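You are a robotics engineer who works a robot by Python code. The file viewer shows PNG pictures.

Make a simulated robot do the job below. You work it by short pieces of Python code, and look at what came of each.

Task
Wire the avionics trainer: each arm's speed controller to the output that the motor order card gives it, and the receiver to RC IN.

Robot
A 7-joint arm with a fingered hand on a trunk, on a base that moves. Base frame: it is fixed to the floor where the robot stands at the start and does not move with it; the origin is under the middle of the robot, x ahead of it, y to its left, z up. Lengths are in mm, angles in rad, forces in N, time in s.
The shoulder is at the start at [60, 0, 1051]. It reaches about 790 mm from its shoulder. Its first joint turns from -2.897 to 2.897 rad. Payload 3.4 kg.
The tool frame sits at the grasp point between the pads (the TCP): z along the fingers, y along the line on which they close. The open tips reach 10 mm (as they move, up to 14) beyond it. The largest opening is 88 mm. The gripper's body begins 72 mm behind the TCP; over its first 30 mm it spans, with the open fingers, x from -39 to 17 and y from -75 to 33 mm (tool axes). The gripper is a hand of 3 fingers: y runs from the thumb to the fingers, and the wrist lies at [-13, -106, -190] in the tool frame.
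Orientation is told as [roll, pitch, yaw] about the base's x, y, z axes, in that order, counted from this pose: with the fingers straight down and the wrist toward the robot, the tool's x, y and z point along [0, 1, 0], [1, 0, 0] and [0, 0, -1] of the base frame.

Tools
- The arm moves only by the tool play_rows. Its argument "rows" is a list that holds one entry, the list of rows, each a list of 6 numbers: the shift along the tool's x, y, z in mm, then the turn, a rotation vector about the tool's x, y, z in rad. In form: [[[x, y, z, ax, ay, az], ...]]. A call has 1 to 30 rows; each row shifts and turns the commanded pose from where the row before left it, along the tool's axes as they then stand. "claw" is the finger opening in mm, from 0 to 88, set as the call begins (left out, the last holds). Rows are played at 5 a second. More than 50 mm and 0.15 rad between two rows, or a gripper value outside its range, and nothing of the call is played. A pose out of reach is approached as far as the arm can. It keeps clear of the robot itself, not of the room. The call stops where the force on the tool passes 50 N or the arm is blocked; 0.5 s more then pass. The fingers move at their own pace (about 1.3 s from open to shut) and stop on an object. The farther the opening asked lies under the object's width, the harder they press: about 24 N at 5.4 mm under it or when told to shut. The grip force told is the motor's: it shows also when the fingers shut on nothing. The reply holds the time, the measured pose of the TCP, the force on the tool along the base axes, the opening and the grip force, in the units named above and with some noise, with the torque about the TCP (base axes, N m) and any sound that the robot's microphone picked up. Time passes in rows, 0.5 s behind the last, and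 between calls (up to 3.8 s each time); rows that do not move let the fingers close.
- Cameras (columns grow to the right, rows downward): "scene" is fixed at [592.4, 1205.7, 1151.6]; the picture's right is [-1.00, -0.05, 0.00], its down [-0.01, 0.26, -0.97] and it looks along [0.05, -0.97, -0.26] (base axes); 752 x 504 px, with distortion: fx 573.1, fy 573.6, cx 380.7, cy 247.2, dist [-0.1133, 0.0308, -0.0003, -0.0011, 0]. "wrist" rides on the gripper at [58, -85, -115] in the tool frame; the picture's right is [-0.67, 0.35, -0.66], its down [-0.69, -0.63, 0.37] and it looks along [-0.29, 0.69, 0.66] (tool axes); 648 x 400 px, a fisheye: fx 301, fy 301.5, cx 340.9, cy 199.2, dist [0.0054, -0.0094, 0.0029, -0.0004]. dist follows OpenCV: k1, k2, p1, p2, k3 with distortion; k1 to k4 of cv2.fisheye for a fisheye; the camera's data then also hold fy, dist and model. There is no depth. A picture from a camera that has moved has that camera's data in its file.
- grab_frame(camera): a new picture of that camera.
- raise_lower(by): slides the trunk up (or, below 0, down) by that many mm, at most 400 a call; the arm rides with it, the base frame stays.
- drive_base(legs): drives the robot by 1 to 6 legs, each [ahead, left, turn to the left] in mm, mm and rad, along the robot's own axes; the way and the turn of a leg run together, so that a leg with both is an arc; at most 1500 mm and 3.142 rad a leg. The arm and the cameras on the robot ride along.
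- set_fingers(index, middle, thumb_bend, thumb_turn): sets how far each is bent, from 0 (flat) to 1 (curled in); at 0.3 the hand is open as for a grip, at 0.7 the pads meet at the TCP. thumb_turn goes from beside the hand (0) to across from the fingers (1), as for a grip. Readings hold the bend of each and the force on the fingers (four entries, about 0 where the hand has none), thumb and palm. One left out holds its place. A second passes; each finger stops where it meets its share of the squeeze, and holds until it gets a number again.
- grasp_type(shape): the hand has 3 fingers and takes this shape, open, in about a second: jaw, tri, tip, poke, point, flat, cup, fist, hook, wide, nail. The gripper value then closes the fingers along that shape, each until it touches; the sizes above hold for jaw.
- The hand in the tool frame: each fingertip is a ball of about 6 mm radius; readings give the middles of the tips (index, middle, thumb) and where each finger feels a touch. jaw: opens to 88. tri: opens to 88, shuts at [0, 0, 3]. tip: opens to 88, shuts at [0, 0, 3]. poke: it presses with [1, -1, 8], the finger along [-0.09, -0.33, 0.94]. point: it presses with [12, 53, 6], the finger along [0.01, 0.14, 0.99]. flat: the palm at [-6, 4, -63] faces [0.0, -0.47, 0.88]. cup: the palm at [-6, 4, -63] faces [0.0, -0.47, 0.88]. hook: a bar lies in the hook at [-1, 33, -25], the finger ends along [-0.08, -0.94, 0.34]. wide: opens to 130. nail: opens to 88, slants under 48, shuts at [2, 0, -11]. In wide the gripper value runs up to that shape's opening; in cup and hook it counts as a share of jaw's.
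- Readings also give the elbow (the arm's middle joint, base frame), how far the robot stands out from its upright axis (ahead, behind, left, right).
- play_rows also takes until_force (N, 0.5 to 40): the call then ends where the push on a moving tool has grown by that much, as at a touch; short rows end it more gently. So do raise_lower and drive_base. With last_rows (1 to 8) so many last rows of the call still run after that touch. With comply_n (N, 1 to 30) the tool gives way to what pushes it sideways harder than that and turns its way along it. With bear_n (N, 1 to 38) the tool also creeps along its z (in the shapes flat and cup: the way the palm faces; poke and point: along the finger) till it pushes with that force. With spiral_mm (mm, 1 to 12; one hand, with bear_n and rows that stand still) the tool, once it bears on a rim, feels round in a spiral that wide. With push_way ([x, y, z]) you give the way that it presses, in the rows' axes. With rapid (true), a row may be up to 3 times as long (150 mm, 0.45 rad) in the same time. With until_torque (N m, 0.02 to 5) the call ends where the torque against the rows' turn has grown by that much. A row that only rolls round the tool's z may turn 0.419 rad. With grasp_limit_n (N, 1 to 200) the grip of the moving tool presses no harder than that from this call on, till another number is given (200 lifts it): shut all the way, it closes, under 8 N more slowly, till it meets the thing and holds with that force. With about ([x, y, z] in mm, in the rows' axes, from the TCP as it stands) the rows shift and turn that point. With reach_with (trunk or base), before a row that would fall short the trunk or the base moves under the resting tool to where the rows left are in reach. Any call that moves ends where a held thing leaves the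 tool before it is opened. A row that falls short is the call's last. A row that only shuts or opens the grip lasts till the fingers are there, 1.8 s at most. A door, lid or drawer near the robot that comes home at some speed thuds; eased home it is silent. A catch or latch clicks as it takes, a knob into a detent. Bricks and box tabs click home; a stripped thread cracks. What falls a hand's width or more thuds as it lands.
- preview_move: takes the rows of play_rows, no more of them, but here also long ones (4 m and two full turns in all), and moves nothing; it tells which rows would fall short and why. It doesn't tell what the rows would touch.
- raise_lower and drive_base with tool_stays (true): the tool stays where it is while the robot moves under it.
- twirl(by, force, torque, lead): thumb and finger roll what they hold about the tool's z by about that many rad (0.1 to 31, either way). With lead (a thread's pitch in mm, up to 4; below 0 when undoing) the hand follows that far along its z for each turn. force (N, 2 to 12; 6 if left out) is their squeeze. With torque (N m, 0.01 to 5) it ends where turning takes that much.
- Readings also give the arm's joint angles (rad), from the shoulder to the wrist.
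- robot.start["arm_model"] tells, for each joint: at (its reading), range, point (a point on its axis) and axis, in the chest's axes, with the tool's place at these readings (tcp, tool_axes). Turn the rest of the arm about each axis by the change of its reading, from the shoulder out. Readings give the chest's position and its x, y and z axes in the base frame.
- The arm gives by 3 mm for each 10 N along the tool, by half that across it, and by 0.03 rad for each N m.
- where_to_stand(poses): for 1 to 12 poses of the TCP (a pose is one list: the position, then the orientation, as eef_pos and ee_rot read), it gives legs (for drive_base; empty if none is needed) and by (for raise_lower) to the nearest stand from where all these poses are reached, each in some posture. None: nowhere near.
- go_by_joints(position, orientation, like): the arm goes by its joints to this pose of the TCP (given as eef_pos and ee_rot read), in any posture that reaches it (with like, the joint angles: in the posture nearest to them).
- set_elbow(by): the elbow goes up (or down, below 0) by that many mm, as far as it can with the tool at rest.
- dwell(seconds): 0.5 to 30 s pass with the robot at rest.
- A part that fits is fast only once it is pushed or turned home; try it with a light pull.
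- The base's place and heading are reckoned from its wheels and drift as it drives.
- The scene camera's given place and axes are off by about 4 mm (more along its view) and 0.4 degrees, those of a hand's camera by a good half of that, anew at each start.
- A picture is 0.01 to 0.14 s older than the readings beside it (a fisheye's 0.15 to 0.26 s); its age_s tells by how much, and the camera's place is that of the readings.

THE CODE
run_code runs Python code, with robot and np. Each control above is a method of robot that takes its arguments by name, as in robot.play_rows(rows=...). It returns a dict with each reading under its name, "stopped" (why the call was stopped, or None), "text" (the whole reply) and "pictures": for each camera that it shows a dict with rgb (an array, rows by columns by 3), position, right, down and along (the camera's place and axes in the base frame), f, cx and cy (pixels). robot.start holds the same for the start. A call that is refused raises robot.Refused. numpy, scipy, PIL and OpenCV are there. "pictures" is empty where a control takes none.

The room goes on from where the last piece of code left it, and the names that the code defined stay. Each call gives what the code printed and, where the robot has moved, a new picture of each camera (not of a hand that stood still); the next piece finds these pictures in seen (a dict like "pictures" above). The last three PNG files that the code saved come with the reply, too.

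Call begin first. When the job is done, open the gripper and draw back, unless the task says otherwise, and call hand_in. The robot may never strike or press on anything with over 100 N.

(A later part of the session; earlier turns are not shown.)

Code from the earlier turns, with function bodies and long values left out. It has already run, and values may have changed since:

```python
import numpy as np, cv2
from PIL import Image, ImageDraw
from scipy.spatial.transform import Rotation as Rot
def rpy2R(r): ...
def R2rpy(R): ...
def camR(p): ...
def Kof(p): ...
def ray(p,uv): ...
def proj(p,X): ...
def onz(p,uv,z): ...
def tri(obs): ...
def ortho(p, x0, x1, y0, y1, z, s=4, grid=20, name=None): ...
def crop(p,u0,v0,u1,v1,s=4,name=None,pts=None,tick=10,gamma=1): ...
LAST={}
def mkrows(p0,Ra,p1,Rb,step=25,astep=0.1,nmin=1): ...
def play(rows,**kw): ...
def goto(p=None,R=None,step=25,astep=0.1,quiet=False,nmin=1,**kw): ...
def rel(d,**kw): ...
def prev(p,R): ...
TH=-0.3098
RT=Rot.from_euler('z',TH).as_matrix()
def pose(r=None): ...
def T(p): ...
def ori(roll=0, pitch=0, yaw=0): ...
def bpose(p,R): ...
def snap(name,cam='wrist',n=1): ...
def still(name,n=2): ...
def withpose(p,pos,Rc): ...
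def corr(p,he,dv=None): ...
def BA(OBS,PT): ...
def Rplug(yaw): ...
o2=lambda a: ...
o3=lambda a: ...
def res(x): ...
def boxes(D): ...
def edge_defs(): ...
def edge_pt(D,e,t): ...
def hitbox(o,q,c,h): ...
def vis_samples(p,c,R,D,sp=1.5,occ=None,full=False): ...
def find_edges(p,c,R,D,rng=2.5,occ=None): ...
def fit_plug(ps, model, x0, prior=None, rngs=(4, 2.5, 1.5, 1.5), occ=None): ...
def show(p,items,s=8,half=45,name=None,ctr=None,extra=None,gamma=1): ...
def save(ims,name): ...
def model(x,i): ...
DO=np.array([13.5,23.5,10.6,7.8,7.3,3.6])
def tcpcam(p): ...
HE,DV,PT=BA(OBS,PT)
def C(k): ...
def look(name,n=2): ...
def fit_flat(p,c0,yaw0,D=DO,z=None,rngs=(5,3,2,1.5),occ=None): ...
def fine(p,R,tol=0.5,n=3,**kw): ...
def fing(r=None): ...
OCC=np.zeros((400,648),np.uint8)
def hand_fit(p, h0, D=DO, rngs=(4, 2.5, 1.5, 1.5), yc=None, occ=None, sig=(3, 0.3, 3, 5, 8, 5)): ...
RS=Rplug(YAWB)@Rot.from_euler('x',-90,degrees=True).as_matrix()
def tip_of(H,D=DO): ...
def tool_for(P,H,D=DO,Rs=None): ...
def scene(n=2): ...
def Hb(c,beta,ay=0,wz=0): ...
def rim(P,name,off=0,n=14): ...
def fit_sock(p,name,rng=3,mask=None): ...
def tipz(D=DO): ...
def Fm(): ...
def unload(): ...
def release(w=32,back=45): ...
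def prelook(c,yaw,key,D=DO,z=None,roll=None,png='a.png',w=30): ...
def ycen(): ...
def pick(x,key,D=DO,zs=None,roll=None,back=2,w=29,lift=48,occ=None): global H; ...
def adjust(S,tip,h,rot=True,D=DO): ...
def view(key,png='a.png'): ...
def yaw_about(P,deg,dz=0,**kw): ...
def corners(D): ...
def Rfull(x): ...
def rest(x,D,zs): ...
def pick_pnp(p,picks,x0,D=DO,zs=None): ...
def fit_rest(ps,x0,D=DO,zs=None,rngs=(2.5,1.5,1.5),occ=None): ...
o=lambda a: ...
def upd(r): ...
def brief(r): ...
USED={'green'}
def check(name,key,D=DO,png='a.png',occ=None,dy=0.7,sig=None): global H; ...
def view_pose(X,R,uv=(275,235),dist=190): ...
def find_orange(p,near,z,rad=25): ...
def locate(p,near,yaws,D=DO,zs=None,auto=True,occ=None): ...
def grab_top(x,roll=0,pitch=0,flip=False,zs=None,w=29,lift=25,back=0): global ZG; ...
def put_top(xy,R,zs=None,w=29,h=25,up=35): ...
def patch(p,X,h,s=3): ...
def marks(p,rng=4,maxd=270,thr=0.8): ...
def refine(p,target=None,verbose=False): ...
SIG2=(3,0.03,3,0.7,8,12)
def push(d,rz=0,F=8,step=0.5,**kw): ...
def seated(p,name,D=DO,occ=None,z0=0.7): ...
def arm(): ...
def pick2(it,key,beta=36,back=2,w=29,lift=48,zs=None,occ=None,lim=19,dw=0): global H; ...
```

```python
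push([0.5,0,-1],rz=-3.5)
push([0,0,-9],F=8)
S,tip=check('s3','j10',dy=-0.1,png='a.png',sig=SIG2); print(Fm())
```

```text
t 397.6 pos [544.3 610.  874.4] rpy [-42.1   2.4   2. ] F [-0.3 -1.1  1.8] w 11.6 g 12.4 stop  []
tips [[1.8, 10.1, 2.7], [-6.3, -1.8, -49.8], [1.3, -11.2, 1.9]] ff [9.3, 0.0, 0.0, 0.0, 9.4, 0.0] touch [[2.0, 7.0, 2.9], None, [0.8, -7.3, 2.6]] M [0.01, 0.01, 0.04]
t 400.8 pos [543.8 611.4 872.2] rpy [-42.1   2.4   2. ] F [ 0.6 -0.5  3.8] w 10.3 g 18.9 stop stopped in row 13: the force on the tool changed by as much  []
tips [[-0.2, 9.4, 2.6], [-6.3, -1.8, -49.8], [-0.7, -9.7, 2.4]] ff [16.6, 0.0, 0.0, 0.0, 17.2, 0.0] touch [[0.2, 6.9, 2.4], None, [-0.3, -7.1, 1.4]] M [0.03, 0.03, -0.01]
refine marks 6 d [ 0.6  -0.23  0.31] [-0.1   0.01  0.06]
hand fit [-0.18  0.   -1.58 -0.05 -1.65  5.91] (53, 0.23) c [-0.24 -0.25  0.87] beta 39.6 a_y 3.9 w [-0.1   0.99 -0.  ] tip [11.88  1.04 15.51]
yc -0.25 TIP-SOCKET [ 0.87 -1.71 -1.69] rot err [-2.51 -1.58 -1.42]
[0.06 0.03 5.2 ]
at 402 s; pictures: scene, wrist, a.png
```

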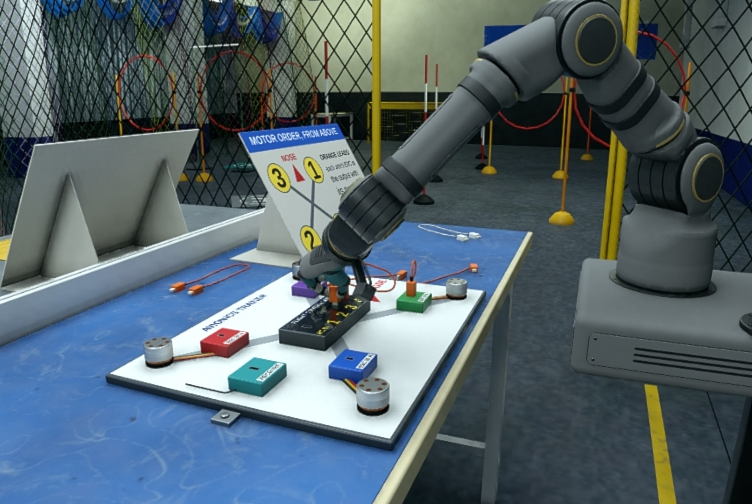

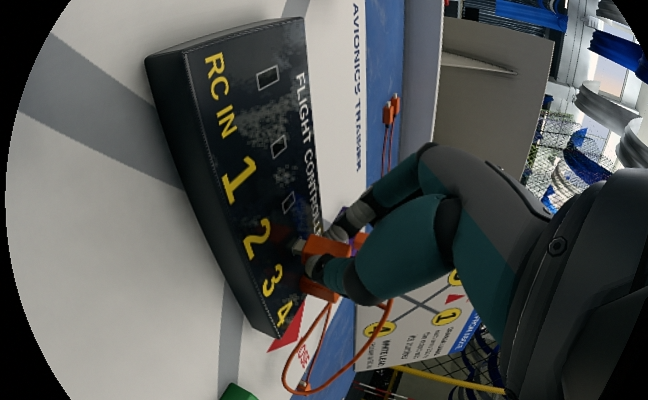

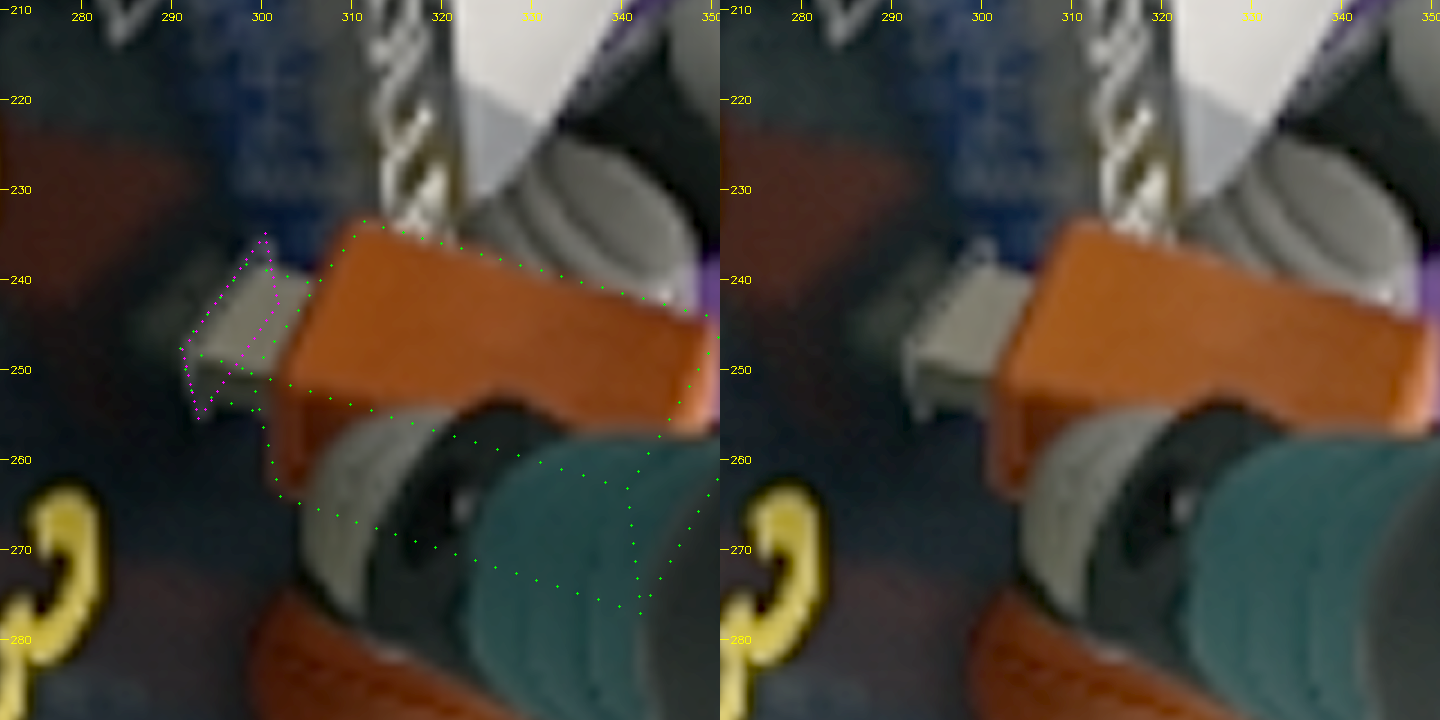

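```python
p,_=refine(C('j10')); crop(p,282,224,362,274,s=16,gamma=0.65,name='a.png',tick=5)
sc=scene(4); crop(sc,315,265,365,325,s=14,gamma=0.7,name='b.png',tick=5,pts=proj(sc,[PT['s3']+[0,0,z] for z in range(0,40,4)]+[PT['s4']+[0,0,z] for z in range(0,40,4)]));
```

```text
refine marks 6 d [ 0.6  -0.23  0.31] [-0.1   0.01  0.06]
at 402 s; pictures: a.png, b.png
```

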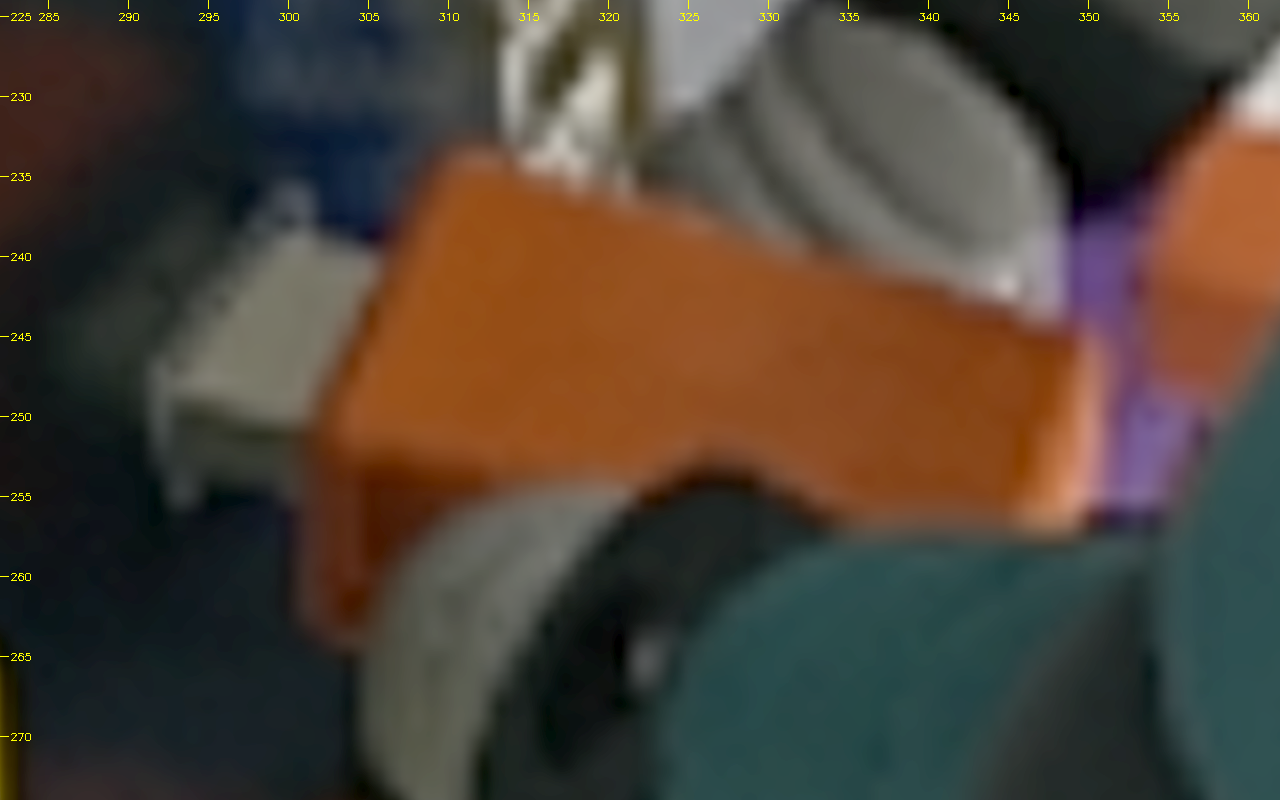

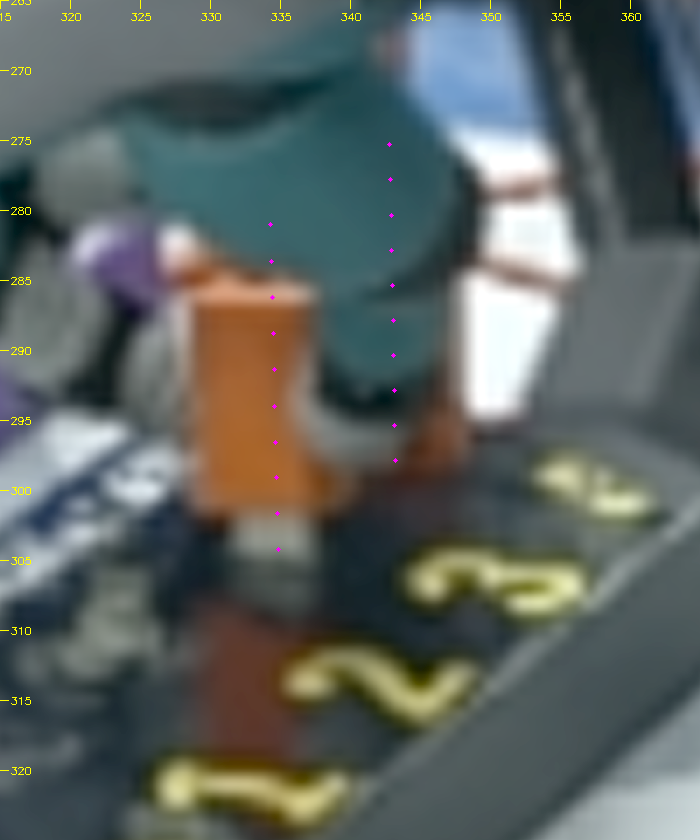

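```python
import io,contextlib
def free_fit(p,H0,D=DO,occ=None,yc=None,leans=(-8,0,8,16),body_only=False,srot=25):
    best=None; g=globals(); old=g['EDG']
    if body_only: g['EDG']=[e for e in old if e[0]==0]
    try:
        cam=p['R'].T@(p['position']-p['tcp']); a=H0[1][:,1]; d=H0[0]-cam; ax=np.cross(-a,d); ax/=np.linalg.norm(ax)
        for L in leans:
            Rh=Rot.from_rotvec(ax*np.radians(L)).as_matrix()@H0[1]; c0=H0[0].copy()
            if yc is not None: c0=c0+(yc-c0[1])*d/d[1]
            m=lambda x,i:(p['tcp']+p['R']@(c0+x[:3]),p['R']@Rot.from_rotvec(np.radians(x[3:6])).as_matrix()@Rh,D)
            x,q=fit_plug([p],m,np.zeros(6),prior=lambda x:3*x/np.array([3,0.05,3,srot,srot,srot]),rngs=(3,2,1.5,1.2),occ=OCC if occ is None else occ)
            it=m(x,0); M=find_edges(p,*it,rng=1.2,occ=OCC if occ is None else occ)
            e=np.array([abs((proj(p,it[0]+it[1]@edge_pt(D,e_,t))[0]-uv)@n) for e_,t,uv,n,w in M]); sc_=np.sum(np.array([a_[4] for a_ in M])*np.exp(-(e/0.6)**2))
            if best is None or sc_>best[0]: best=(sc_,(c0+x[:3],Rot.from_rotvec(np.radians(x[3:6])).as_matrix()@Rh),it)
    finally: g['EDG']=old
    sc_,h,it=best; a=h[1][:,1]
    print('free fit score %.1f'%sc_,'c',h[0],'beta %.1f a_y %.1f'%(np.degrees(np.arctan2(a[0],a[2])),np.degrees(a[1])),'w',h[1][:,0].round(2),'rot err',np.degrees(Rot.from_matrix(it[1]@RS.T).as_rotvec()))
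    return h,it
ims=[]
for k,h0,yc in [('j1',Hb([0.07,-1.1,2.47],42),-1.1),('j3',Hb([0.29,-1.07,2.76],42),-1.1),('j4',Hb([0.42,-.7,3.39],46),-.7),('j8',Hb([0.8,-1,2.84],48),-1),('j10',Hb([-.24,-.25,.87],42),-.25),('i6',Hb([-1.27,-.17,2.38],31),-.2),('h14',Hb([1.74,-.43,1.74],37),-.43),('h15',Hb([.72,.65,2.61],35),0)]:
    p=C(k); print(k,end=' '); h,it=free_fit(p,h0,yc=yc); ims.append(show(p,[it],half=36,s=5,gamma=0.7))
Image.fromarray(np.vstack([np.hstack(ims[:4]),np.hstack(ims[4:])])).save('a.png')
```

```text
j1 free fit score 43.4 c [ 0.15 -1.1   2.57] beta 41.0 a_y 1.0 w [ 0.02  1.   -0.04] rot err [  38.83 -100.15  -99.47]
j3 free fit score 25.0 c [ 0.42 -1.1   2.9 ] beta 40.3 a_y 1.9 w [-0.02  1.   -0.02] rot err [-5.7  -0.8   0.88]
j4 free fit score 31.0 c [ 0.41 -0.7   3.38] beta 46.6 a_y 0.6 w [-0.04  1.    0.03] rot err [ 4.33 -0.23 -2.63]
j8 free fit score 27.8 c [ 0.76 -1.    2.95] beta 46.7 a_y 4.8 w [-0.1   0.99 -0.02] rot err [ 4.58 -4.34 -3.16]
j10 free fit score 25.4 c [-0.23 -0.25  0.91] beta 39.4 a_y 4.5 w [-0.09  1.   -0.02] rot err [-2.59 -2.16 -0.22]
i6 free fit score 22.6 c [-1.31 -0.2   2.21] beta 30.8 a_y 0.7 w [ 0.12  0.99 -0.09] rot err [-6.04 -0.36  8.83]
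h14 free fit score 22.9 c [ 1.85 -0.43  1.3 ] beta 39.1 a_y -3.1 w [-0.    1.    0.07] rot err [ 4.73  3.12 -2.49]
h15 free fit score 25.3 c [1.08 0.   1.85] beta 33.6 a_y 1.6 w [-0.03  1.   -0.01] rot err [-0.75 -1.79 -1.03]
at 402 s; pictures: a.png
```

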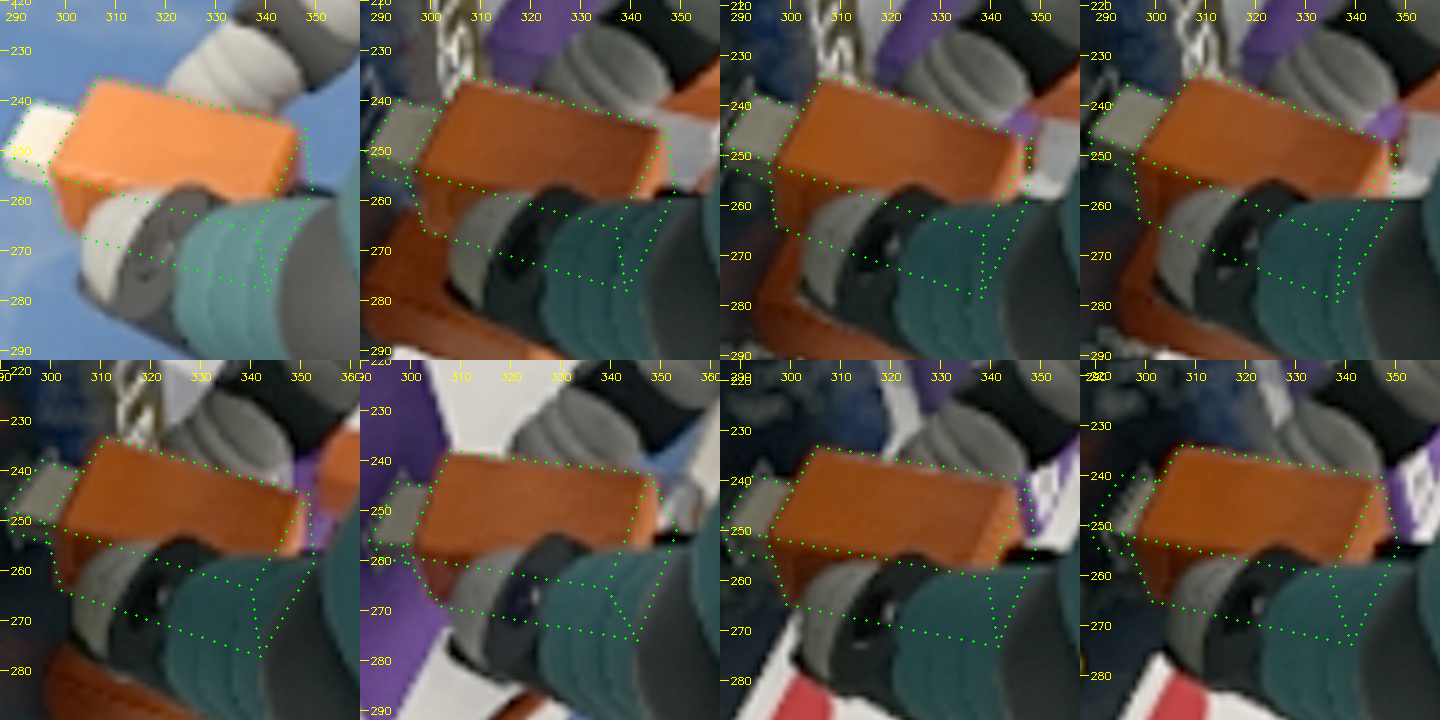

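```python
push([-1.1,1.8,0],F=8)
S,tip=check('s3','j11',dy=-0.1,png='a.png',sig=SIG2); print(Fm())
push([0,0,-7],F=6)
S,tip=check('s3','j12',dy=-0.1,png='b.png',sig=SIG2); print(Fm())
```

```text
t 403.4 pos [542.3 611.3 872.8] rpy [-42.1   2.4   2. ] F [ 0.2 -0.4  4.2] w 10.3 g 18.9 stop  []
tips [[-0.2, 9.4, 2.6], [-6.3, -1.8, -49.8], [1.3, -10.7, 2.0]] ff [17.5, 0.0, 0.0, 0.1, 17.8, 0.0] touch [[-0.4, 5.9, 3.2], None, [1.1, -7.4, 1.6]] M [-0.02, 0.03, 0.0]
refine marks 6 d [ 0.48 -0.3  -0.13] [-0.12  0.    0.05]
hand fit [ 0.07  0.    0.18 -0.08 -0.27  6.73] (53, 0.23) c [-0.34  0.    1.38] beta 39.2 a_y 4.3 w [-0.12  0.99 -0.  ] tip [11.65  1.44 16.11]
yc 0.0 TIP-SOCKET [ 0.95 -1.68 -1.84] rot err [-2.96 -2.09 -2.08]
[ 0.13 -0.88  4.45]
t 407.9 pos [542.7 612.9 868.2] rpy [-42.1   2.1   2.1] F [1.1 1.1 9.8] w 10.2 g 18.7 stop  ['heard: snap']
tips [[-0.2, 9.4, 2.6], [-6.3, -1.8, -49.8], [0.2, -10.2, 2.6]] ff [18.5, 0.0, 0.0, 0.0, 17.9, 0.0] touch [[1.8, 6.1, 3.2], None, [0.2, -7.3, 2.4]] M [-0.04, -0.06, -0.01]
refine marks 6 d [-0.47 -0.93 -0.66] [-0.05  0.08 -0.01]
hand fit [-0.71 -0.   -1.19  0.02  6.18  1.02] (30, 0.13) c [-1.46  0.6   1.01] beta 45.3 a_y 0.7 w [-0.02  1.    0.  ] tip [12.09  0.82 14.41]
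yc 0.6 TIP-SOCKET [-0.16  0.84 -6.08] rot err [3.08 1.59 2.05]
[ 1.19  0.71 10.  ]
at 409 s; pictures: scene, wrist, a.png, b.png
```

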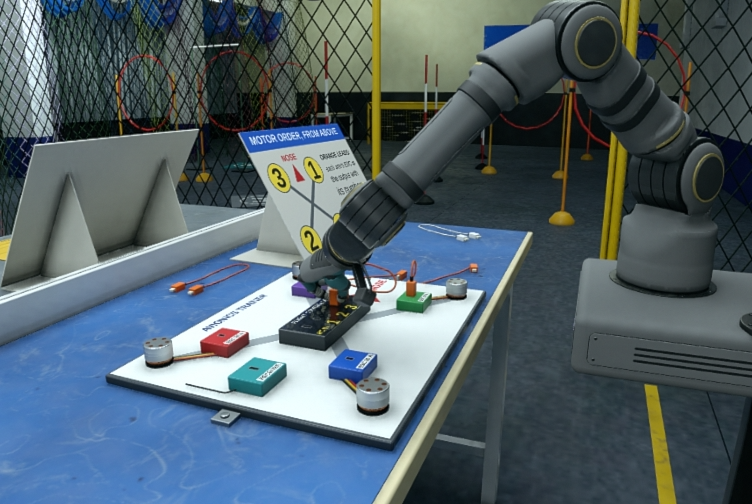

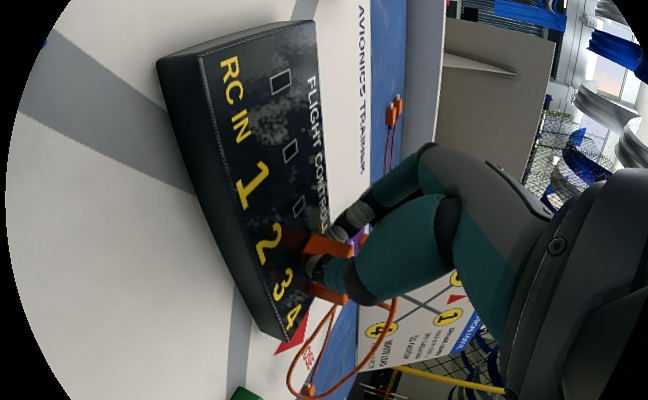

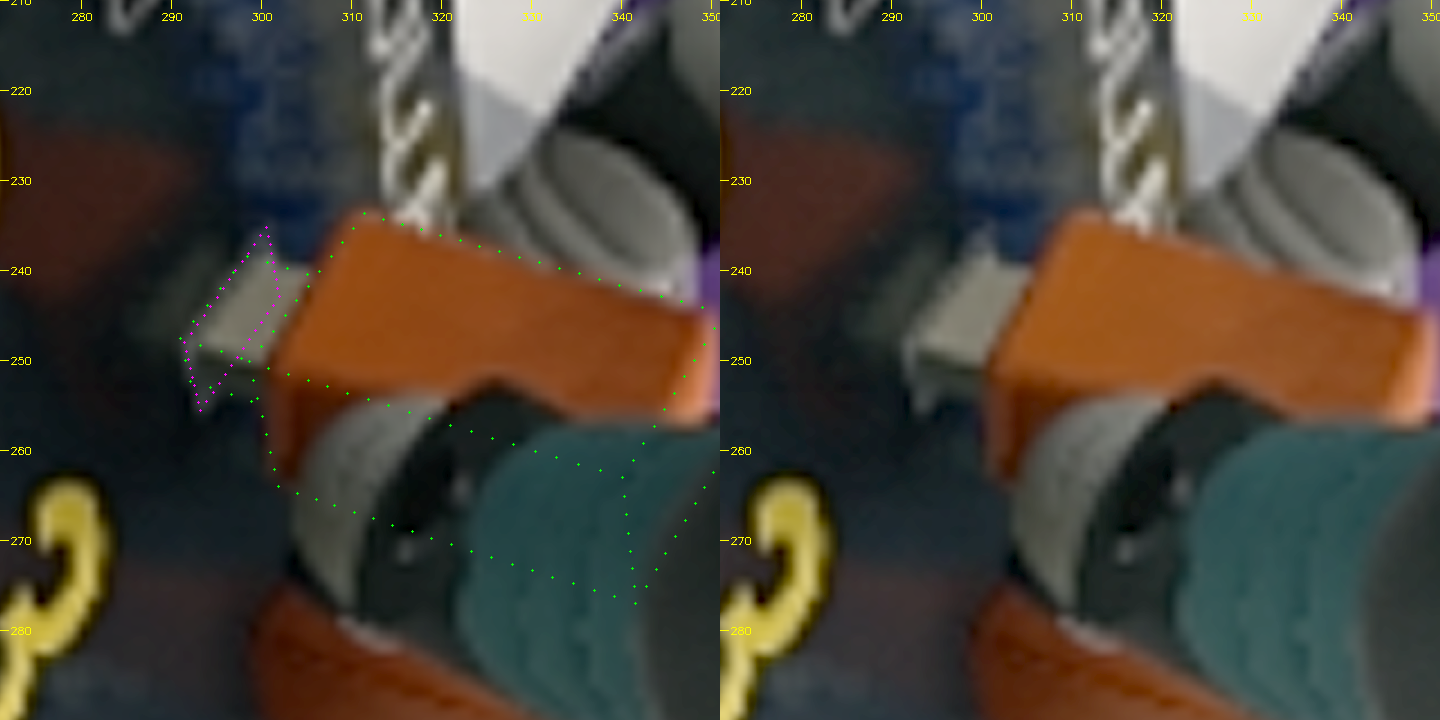

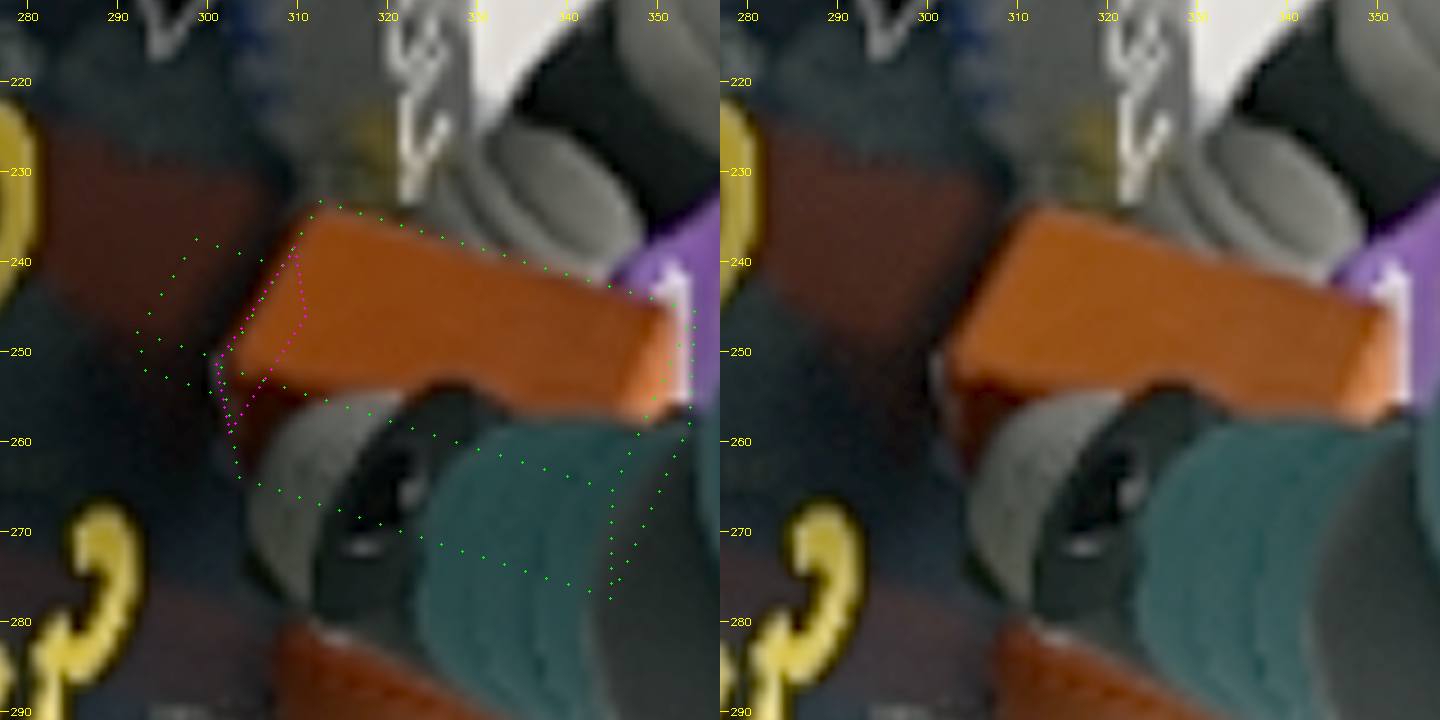

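```python
push([0,0,-3],F=7,grasp_limit_n=24); p=view('j13','a.png')
USED.add('s3')
unload(); release(w=30,back=35)
p=look('j14',n=3); p,_=refine(p)
its=[seated(p,n) for n in ['s3','s4']]; show(p,its,gamma=0.7,half=60,s=7,name='b.png')
r=rel([0,20,70],step=20)
```

```text
t 410.9 pos [542.8 612.3 866.5] rpy [-42.1   2.1   2.2] F [ 0.4  2.1 12.8] w 10.0 g 23.9 stop  []
tips [[0.7, 10.1, 2.8], [-6.3, -1.8, -49.8], [0.0, -9.9, 1.4]] ff [22.5, 0.1, 0.1, 0.0, 22.8, 0.0] touch [[1.0, 6.9, 2.9], None, [-0.2, -7.0, 2.3]] M [-0.08, -0.03, -0.02]
unloaded [0.63 1.28 4.7 ]
t 416.1 pos [540.9 611.2 867.7] rpy [-42.2   2.4   2.1] F [ 0.4 -0.7  0.3] w 31.0 g 0.1 stop  []
t 417.8 pos [542.6 636.2 902.8] rpy [-42.2   2.4   2.1] F [ 0.5 -0.7 -0.1] w 31.0 g 0.0 stop  []
refine marks 6 d [-0.73 -0.92  0.32] [-0.04  0.05 -0.01]
s3 gap 0.65 [-0.45 -0.1   0.65 -1.36 -2.75 -0.28] (79, 0.2)
s4 gap 1.05 [ 0.06  0.02  1.05  0.31 -0.22  0.33] (46, 0.29)
t 419.7 pos [540.9 653.6 973.7] rpy [-42.2   2.4   2.1] F [ 1.   0.3 -0.1] w 31.0 g 0.1 stop  []
at 420 s; pictures: scene, wrist, a.png, b.png
```

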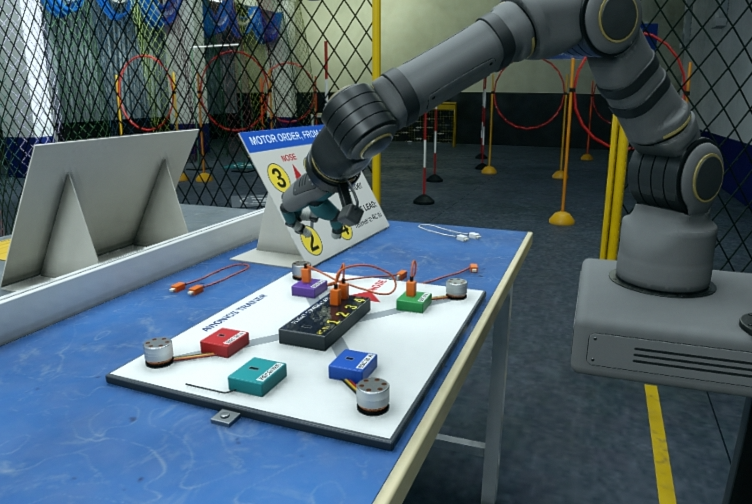

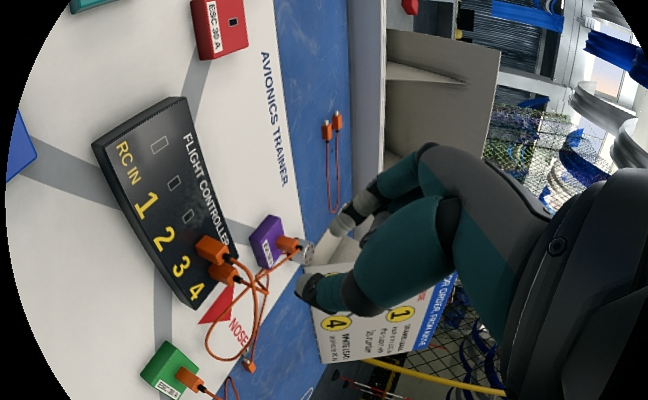

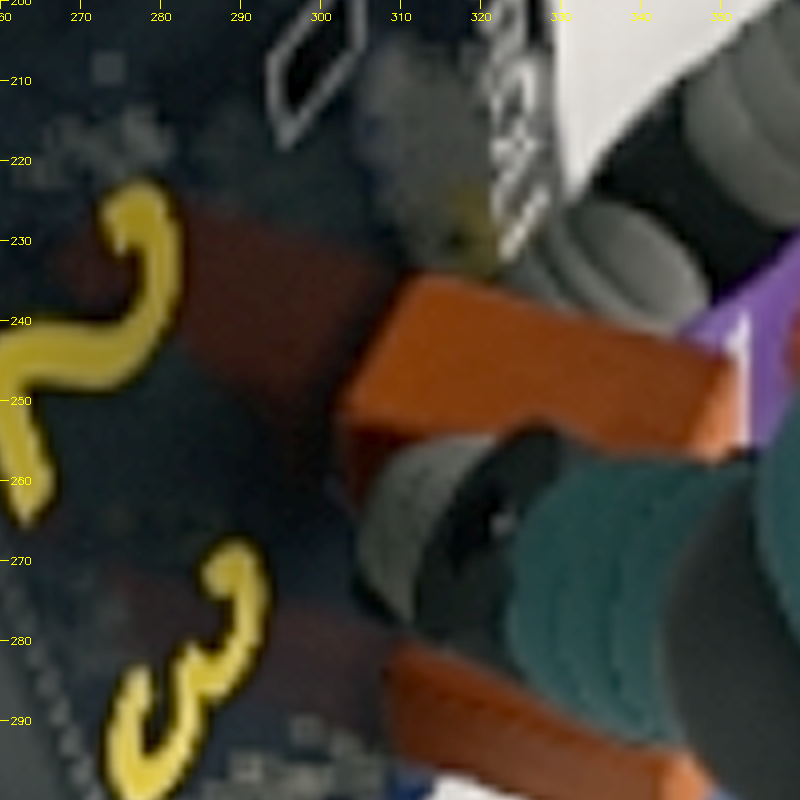

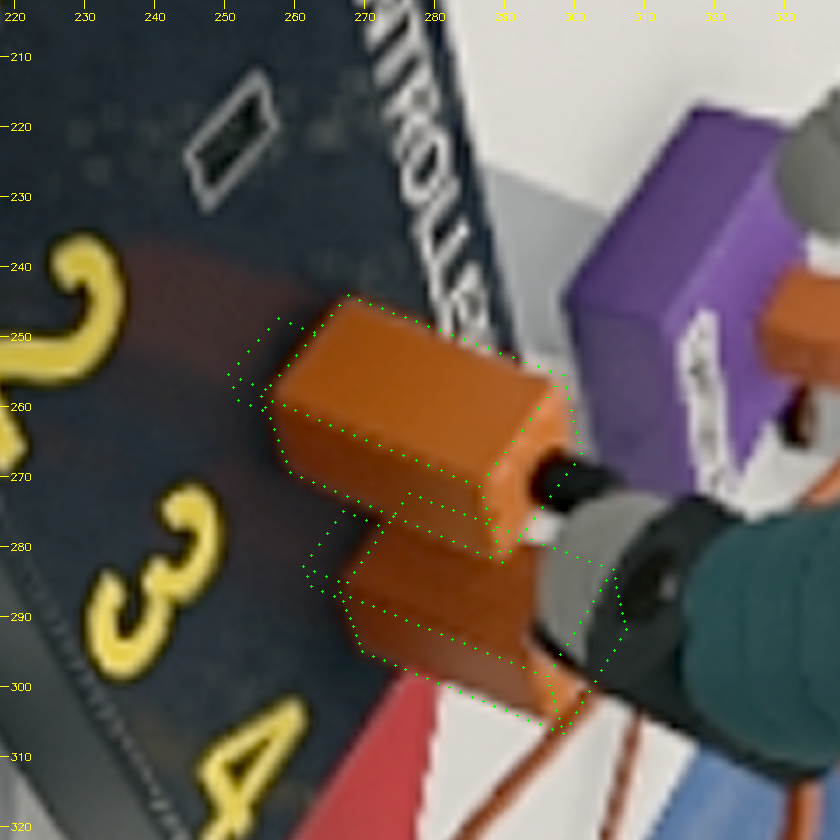

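```python
sc=scene()
for uv in [(503,330),(490,480),(450,440),(510,300)]:
    d=ray(sc,uv)[0]
    print(uv,[ (sc['position']+d*(u-sc['position'][0])/d[0]).round(0).tolist() for u in (350,375,400)])
r=goto([400,560,1030],ori(0,35,0),step=30); p=look('u1'); crop(p,0,0,648,400,s=2,name='a.png',tick=50)
print(LAST['stands out'], RT.T@np.r_[LAST['robot x, y, heading'][:2],0])
```

```text
(503, 330) [[350.0, 164.0, 662.0], [375.0, -41.0, 576.0], [400.0, -246.0, 490.0]]
(490, 480) [[350.0, 201.0, 301.0], [375.0, 2.0, 151.0], [400.0, -196.0, 2.0]]
(450, 440) [[350.0, 664.0, 700.0], [375.0, 547.0, 621.0], [400.0, 430.0, 542.0]]
(510, 300) [[350.0, 69.0, 699.0], [375.0, -152.0, 619.0], [400.0, -374.0, 540.0]]
t 422.2 pos [ 401.   561.7 1030.1] rpy [ 0.1 34.9  0.2] F [0.5 1.3 0. ] w 31.0 g 0.0 stop  []
[447.0, 275.0, 265.0, 274.0] [ 24.44 467.51   0.  ]
at 423 s; pictures: scene, wrist, a.png
```

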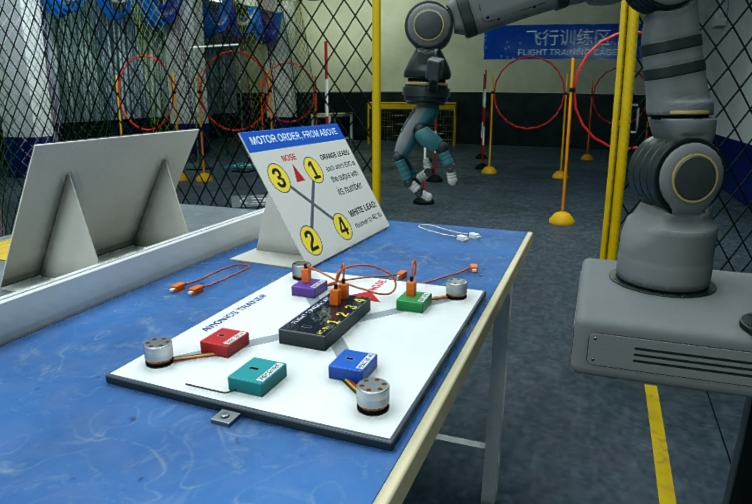

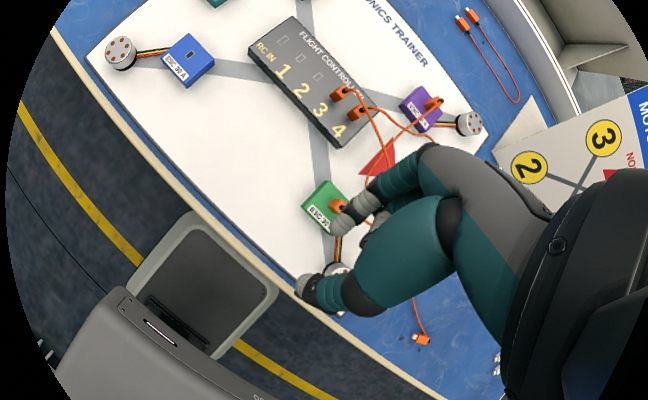

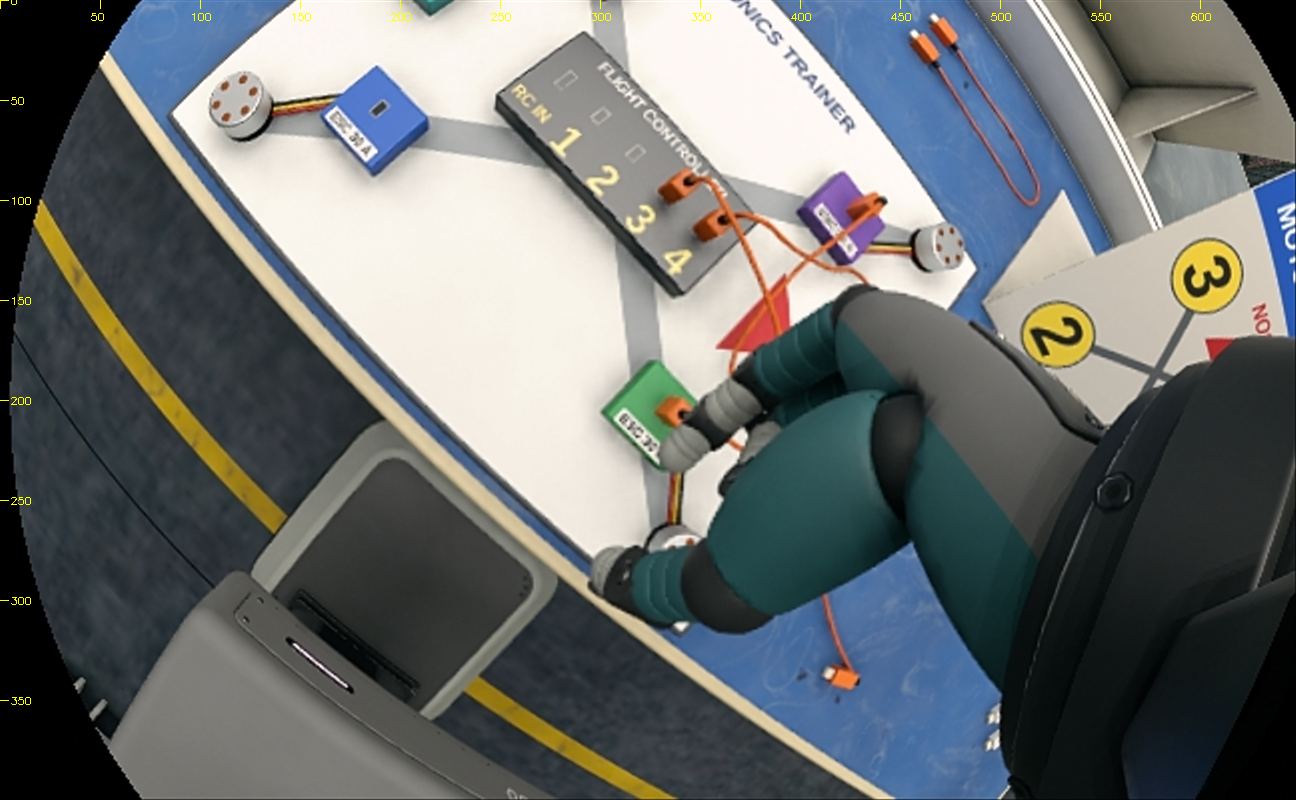

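```python
print(onz(p,[(116,286),(175,338),(230,378)],815), onz(p,[(116,286),(175,338)],760))
r=goto([430,560,1030],ori(10,10,0),step=30)
r=upd(robot.drive_base(legs=[[0,95,0]])); brief(r)
r=upd(robot.drive_base(legs=[[105,0,0]],until_force=8)); brief(r); print(RT.T@np.r_[LAST['robot x, y, heading'][:2],0],LAST['robot x, y, heading'][2]-TH)
r=goto([560,650,980],ori(10,15,0),step=30); p=look('u2',n=2)
crop(p,0,0,648,400,s=2,name='a.png',tick=50,pts=proj(p,list(PT.values())));
```

```text
[[189.17 650.98 815.  ]
 [186.4  550.29 815.  ]
 [182.5  455.73 815.  ]] [[157.35 655.67 760.  ]
 [154.15 539.6  760.  ]]
t 424.8 pos [ 430.5  558.4 1029. ] rpy [ 9.8 10.3 -0.3] F [-0.3  0.2  0.5] w 31.0 g 0.1 stop  []
t 426.2 pos [ 430.7  652.3 1030. ] rpy [10.1 10.2 -0.2] F [0.5 0.8 0. ] w 31.0 g 0.1 stop  []
t 428.8 pos [ 537.6  649.1 1028.5] rpy [10.1 10.3 -0.4] F [0.4 0.2 0.2] w 31.0 g 0.1 stop  []
[135.08 553.85   0.  ] -0.017199999999999993
t 429.8 pos [560.4 650.8 981. ] rpy [ 9.8 15.   0.1] F [-0.4  0.6  0.6] w 31.0 g 0.1 stop  []
at 430 s; pictures: scene, wrist, a.png
```

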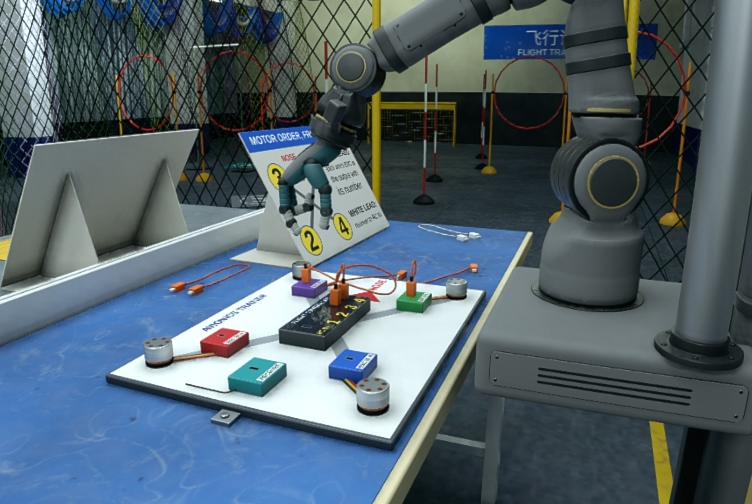

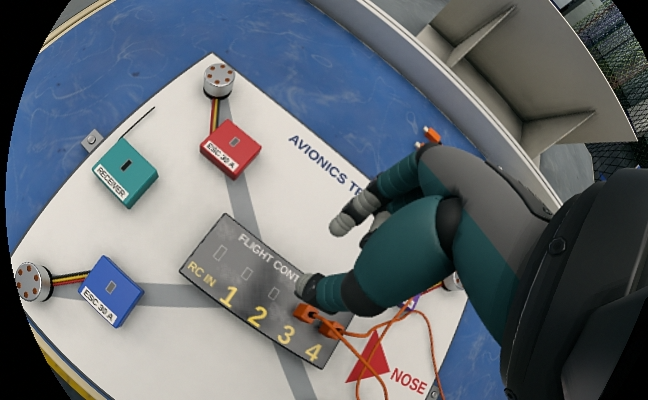

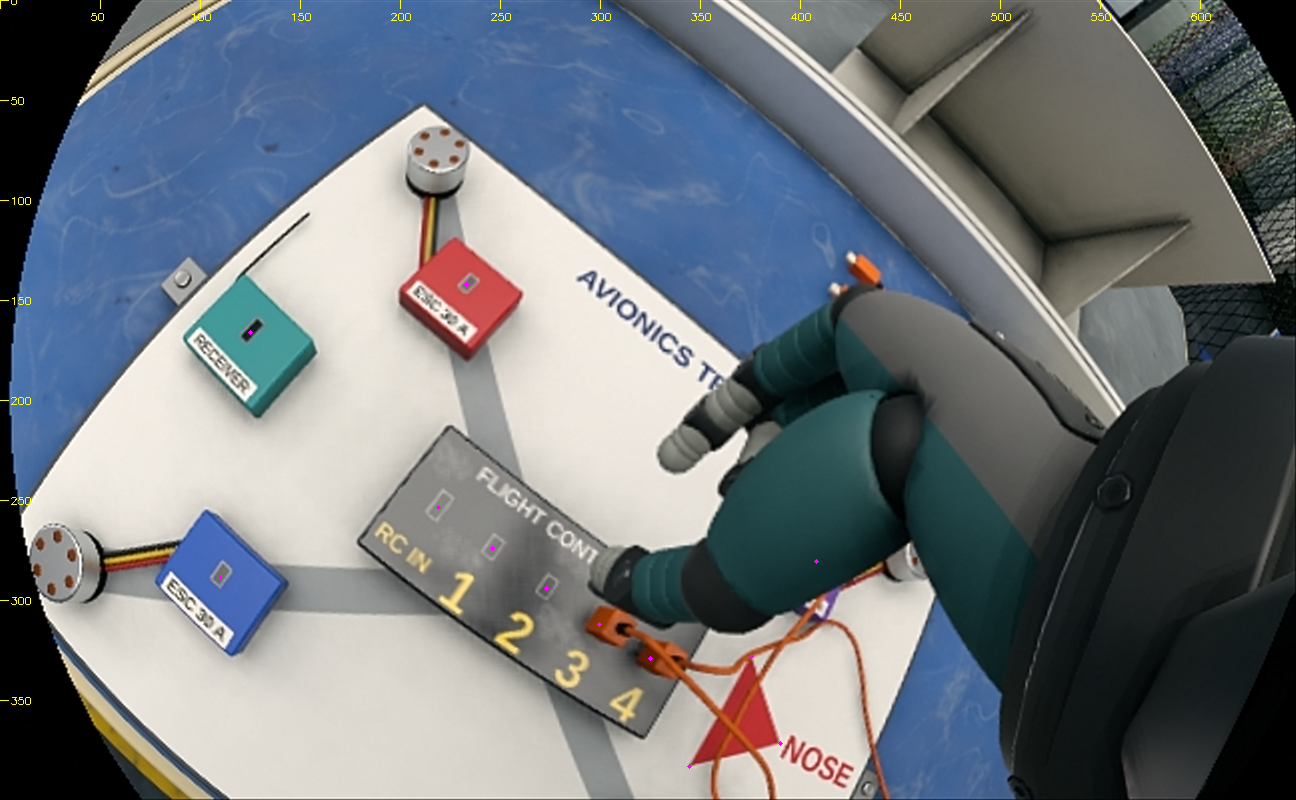

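```python
q,d=refine(p,verbose=True)
for P,R_ in [([833,562,830],ori(0,0,0)),([873,562,830],ori(0,0,0)),([873,562,830],ori(0,-10,0)),([800,720,829],ori(52,0,-20)),([800,700,829],ori(52,0,0))]:
    print(P,prev(P,R_))
Rd=ori(0,-8,0); pv=view_pose([853,562,826],Rd,dist=215); print(pv)
r=goto(pv+[-80,0,60],Rd,step=25); r=goto(pv,Rd,step=15); arm(); p=look('o8')
xa,ita=locate(p,[833,562],[0]); xb,itb=locate(p,[873,562],[0])
show(p,[ita,itb],half=60,s=6,name='a.png',ctr=proj(p,[853,562,826])[0]);
```

```text
refine [('RCd', 0.94)] d [-0.91  0.01 -0.02] [0.   0.03 0.01] res [-0.1  0.1]
[833, 562, 830] every row is in reach
fingertips at the last pose, as now bent (base frame): [[984.0, 274.0, 827.0], [959.0, 274.0, 870.0], [943.0, 287.0, 828.0]]
[873, 562, 830] every row is in reach
fingertips at the last pose, as now bent (base frame): [[1022.0, 262.0, 827.0], [997.0, 262.0, 870.0], [981.0, 275.0, 828.0]]
[873, 562, 830] every row is in reach
fingertips at the last pose, as now bent (base frame): [[1022.0, 262.0, 831.0], [990.0, 264.0, 869.0], [982.0, 275.0, 824.0]]
[800, 720, 829] every row is in reach
fingertips at the last pose, as now bent (base frame): [[999.0, 430.0, 827.0], [956.0, 414.0, 847.0], [965.0, 456.0, 828.0]]
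[800, 700, 829] every row is in reach
fingertips at the last pose, as now bent (base frame): [[996.0, 418.0, 827.0], [961.0, 388.0, 847.0], [954.0, 430.0, 828.0]]
[818.93 549.18 882.67]
t 432.7 pos [738.1 546.2 942. ] rpy [-0.2 -8.1 -0.2] F [ 0.3  0.2 -0.4] w 31.0 g 0.0 stop  []
t 434.6 pos [819.6 554.9 882.5] rpy [ 0.3 -7.8  0.4] F [ 0.2  0.1 -0.7] w 31.0 g 0.0 stop  []
q [-0.028, 0.86, -0.072, 1.3, 0.339, 0.211, -0.316] elbow [ 411.38  555.99 1200.2 ] chest z 1055.9
located [834.19 563.36  -1.  ] (110, 0.16)
located [874.27 562.86  -1.25] (109, 0.21)
at 435 s; pictures: scene, wrist, a.png
```

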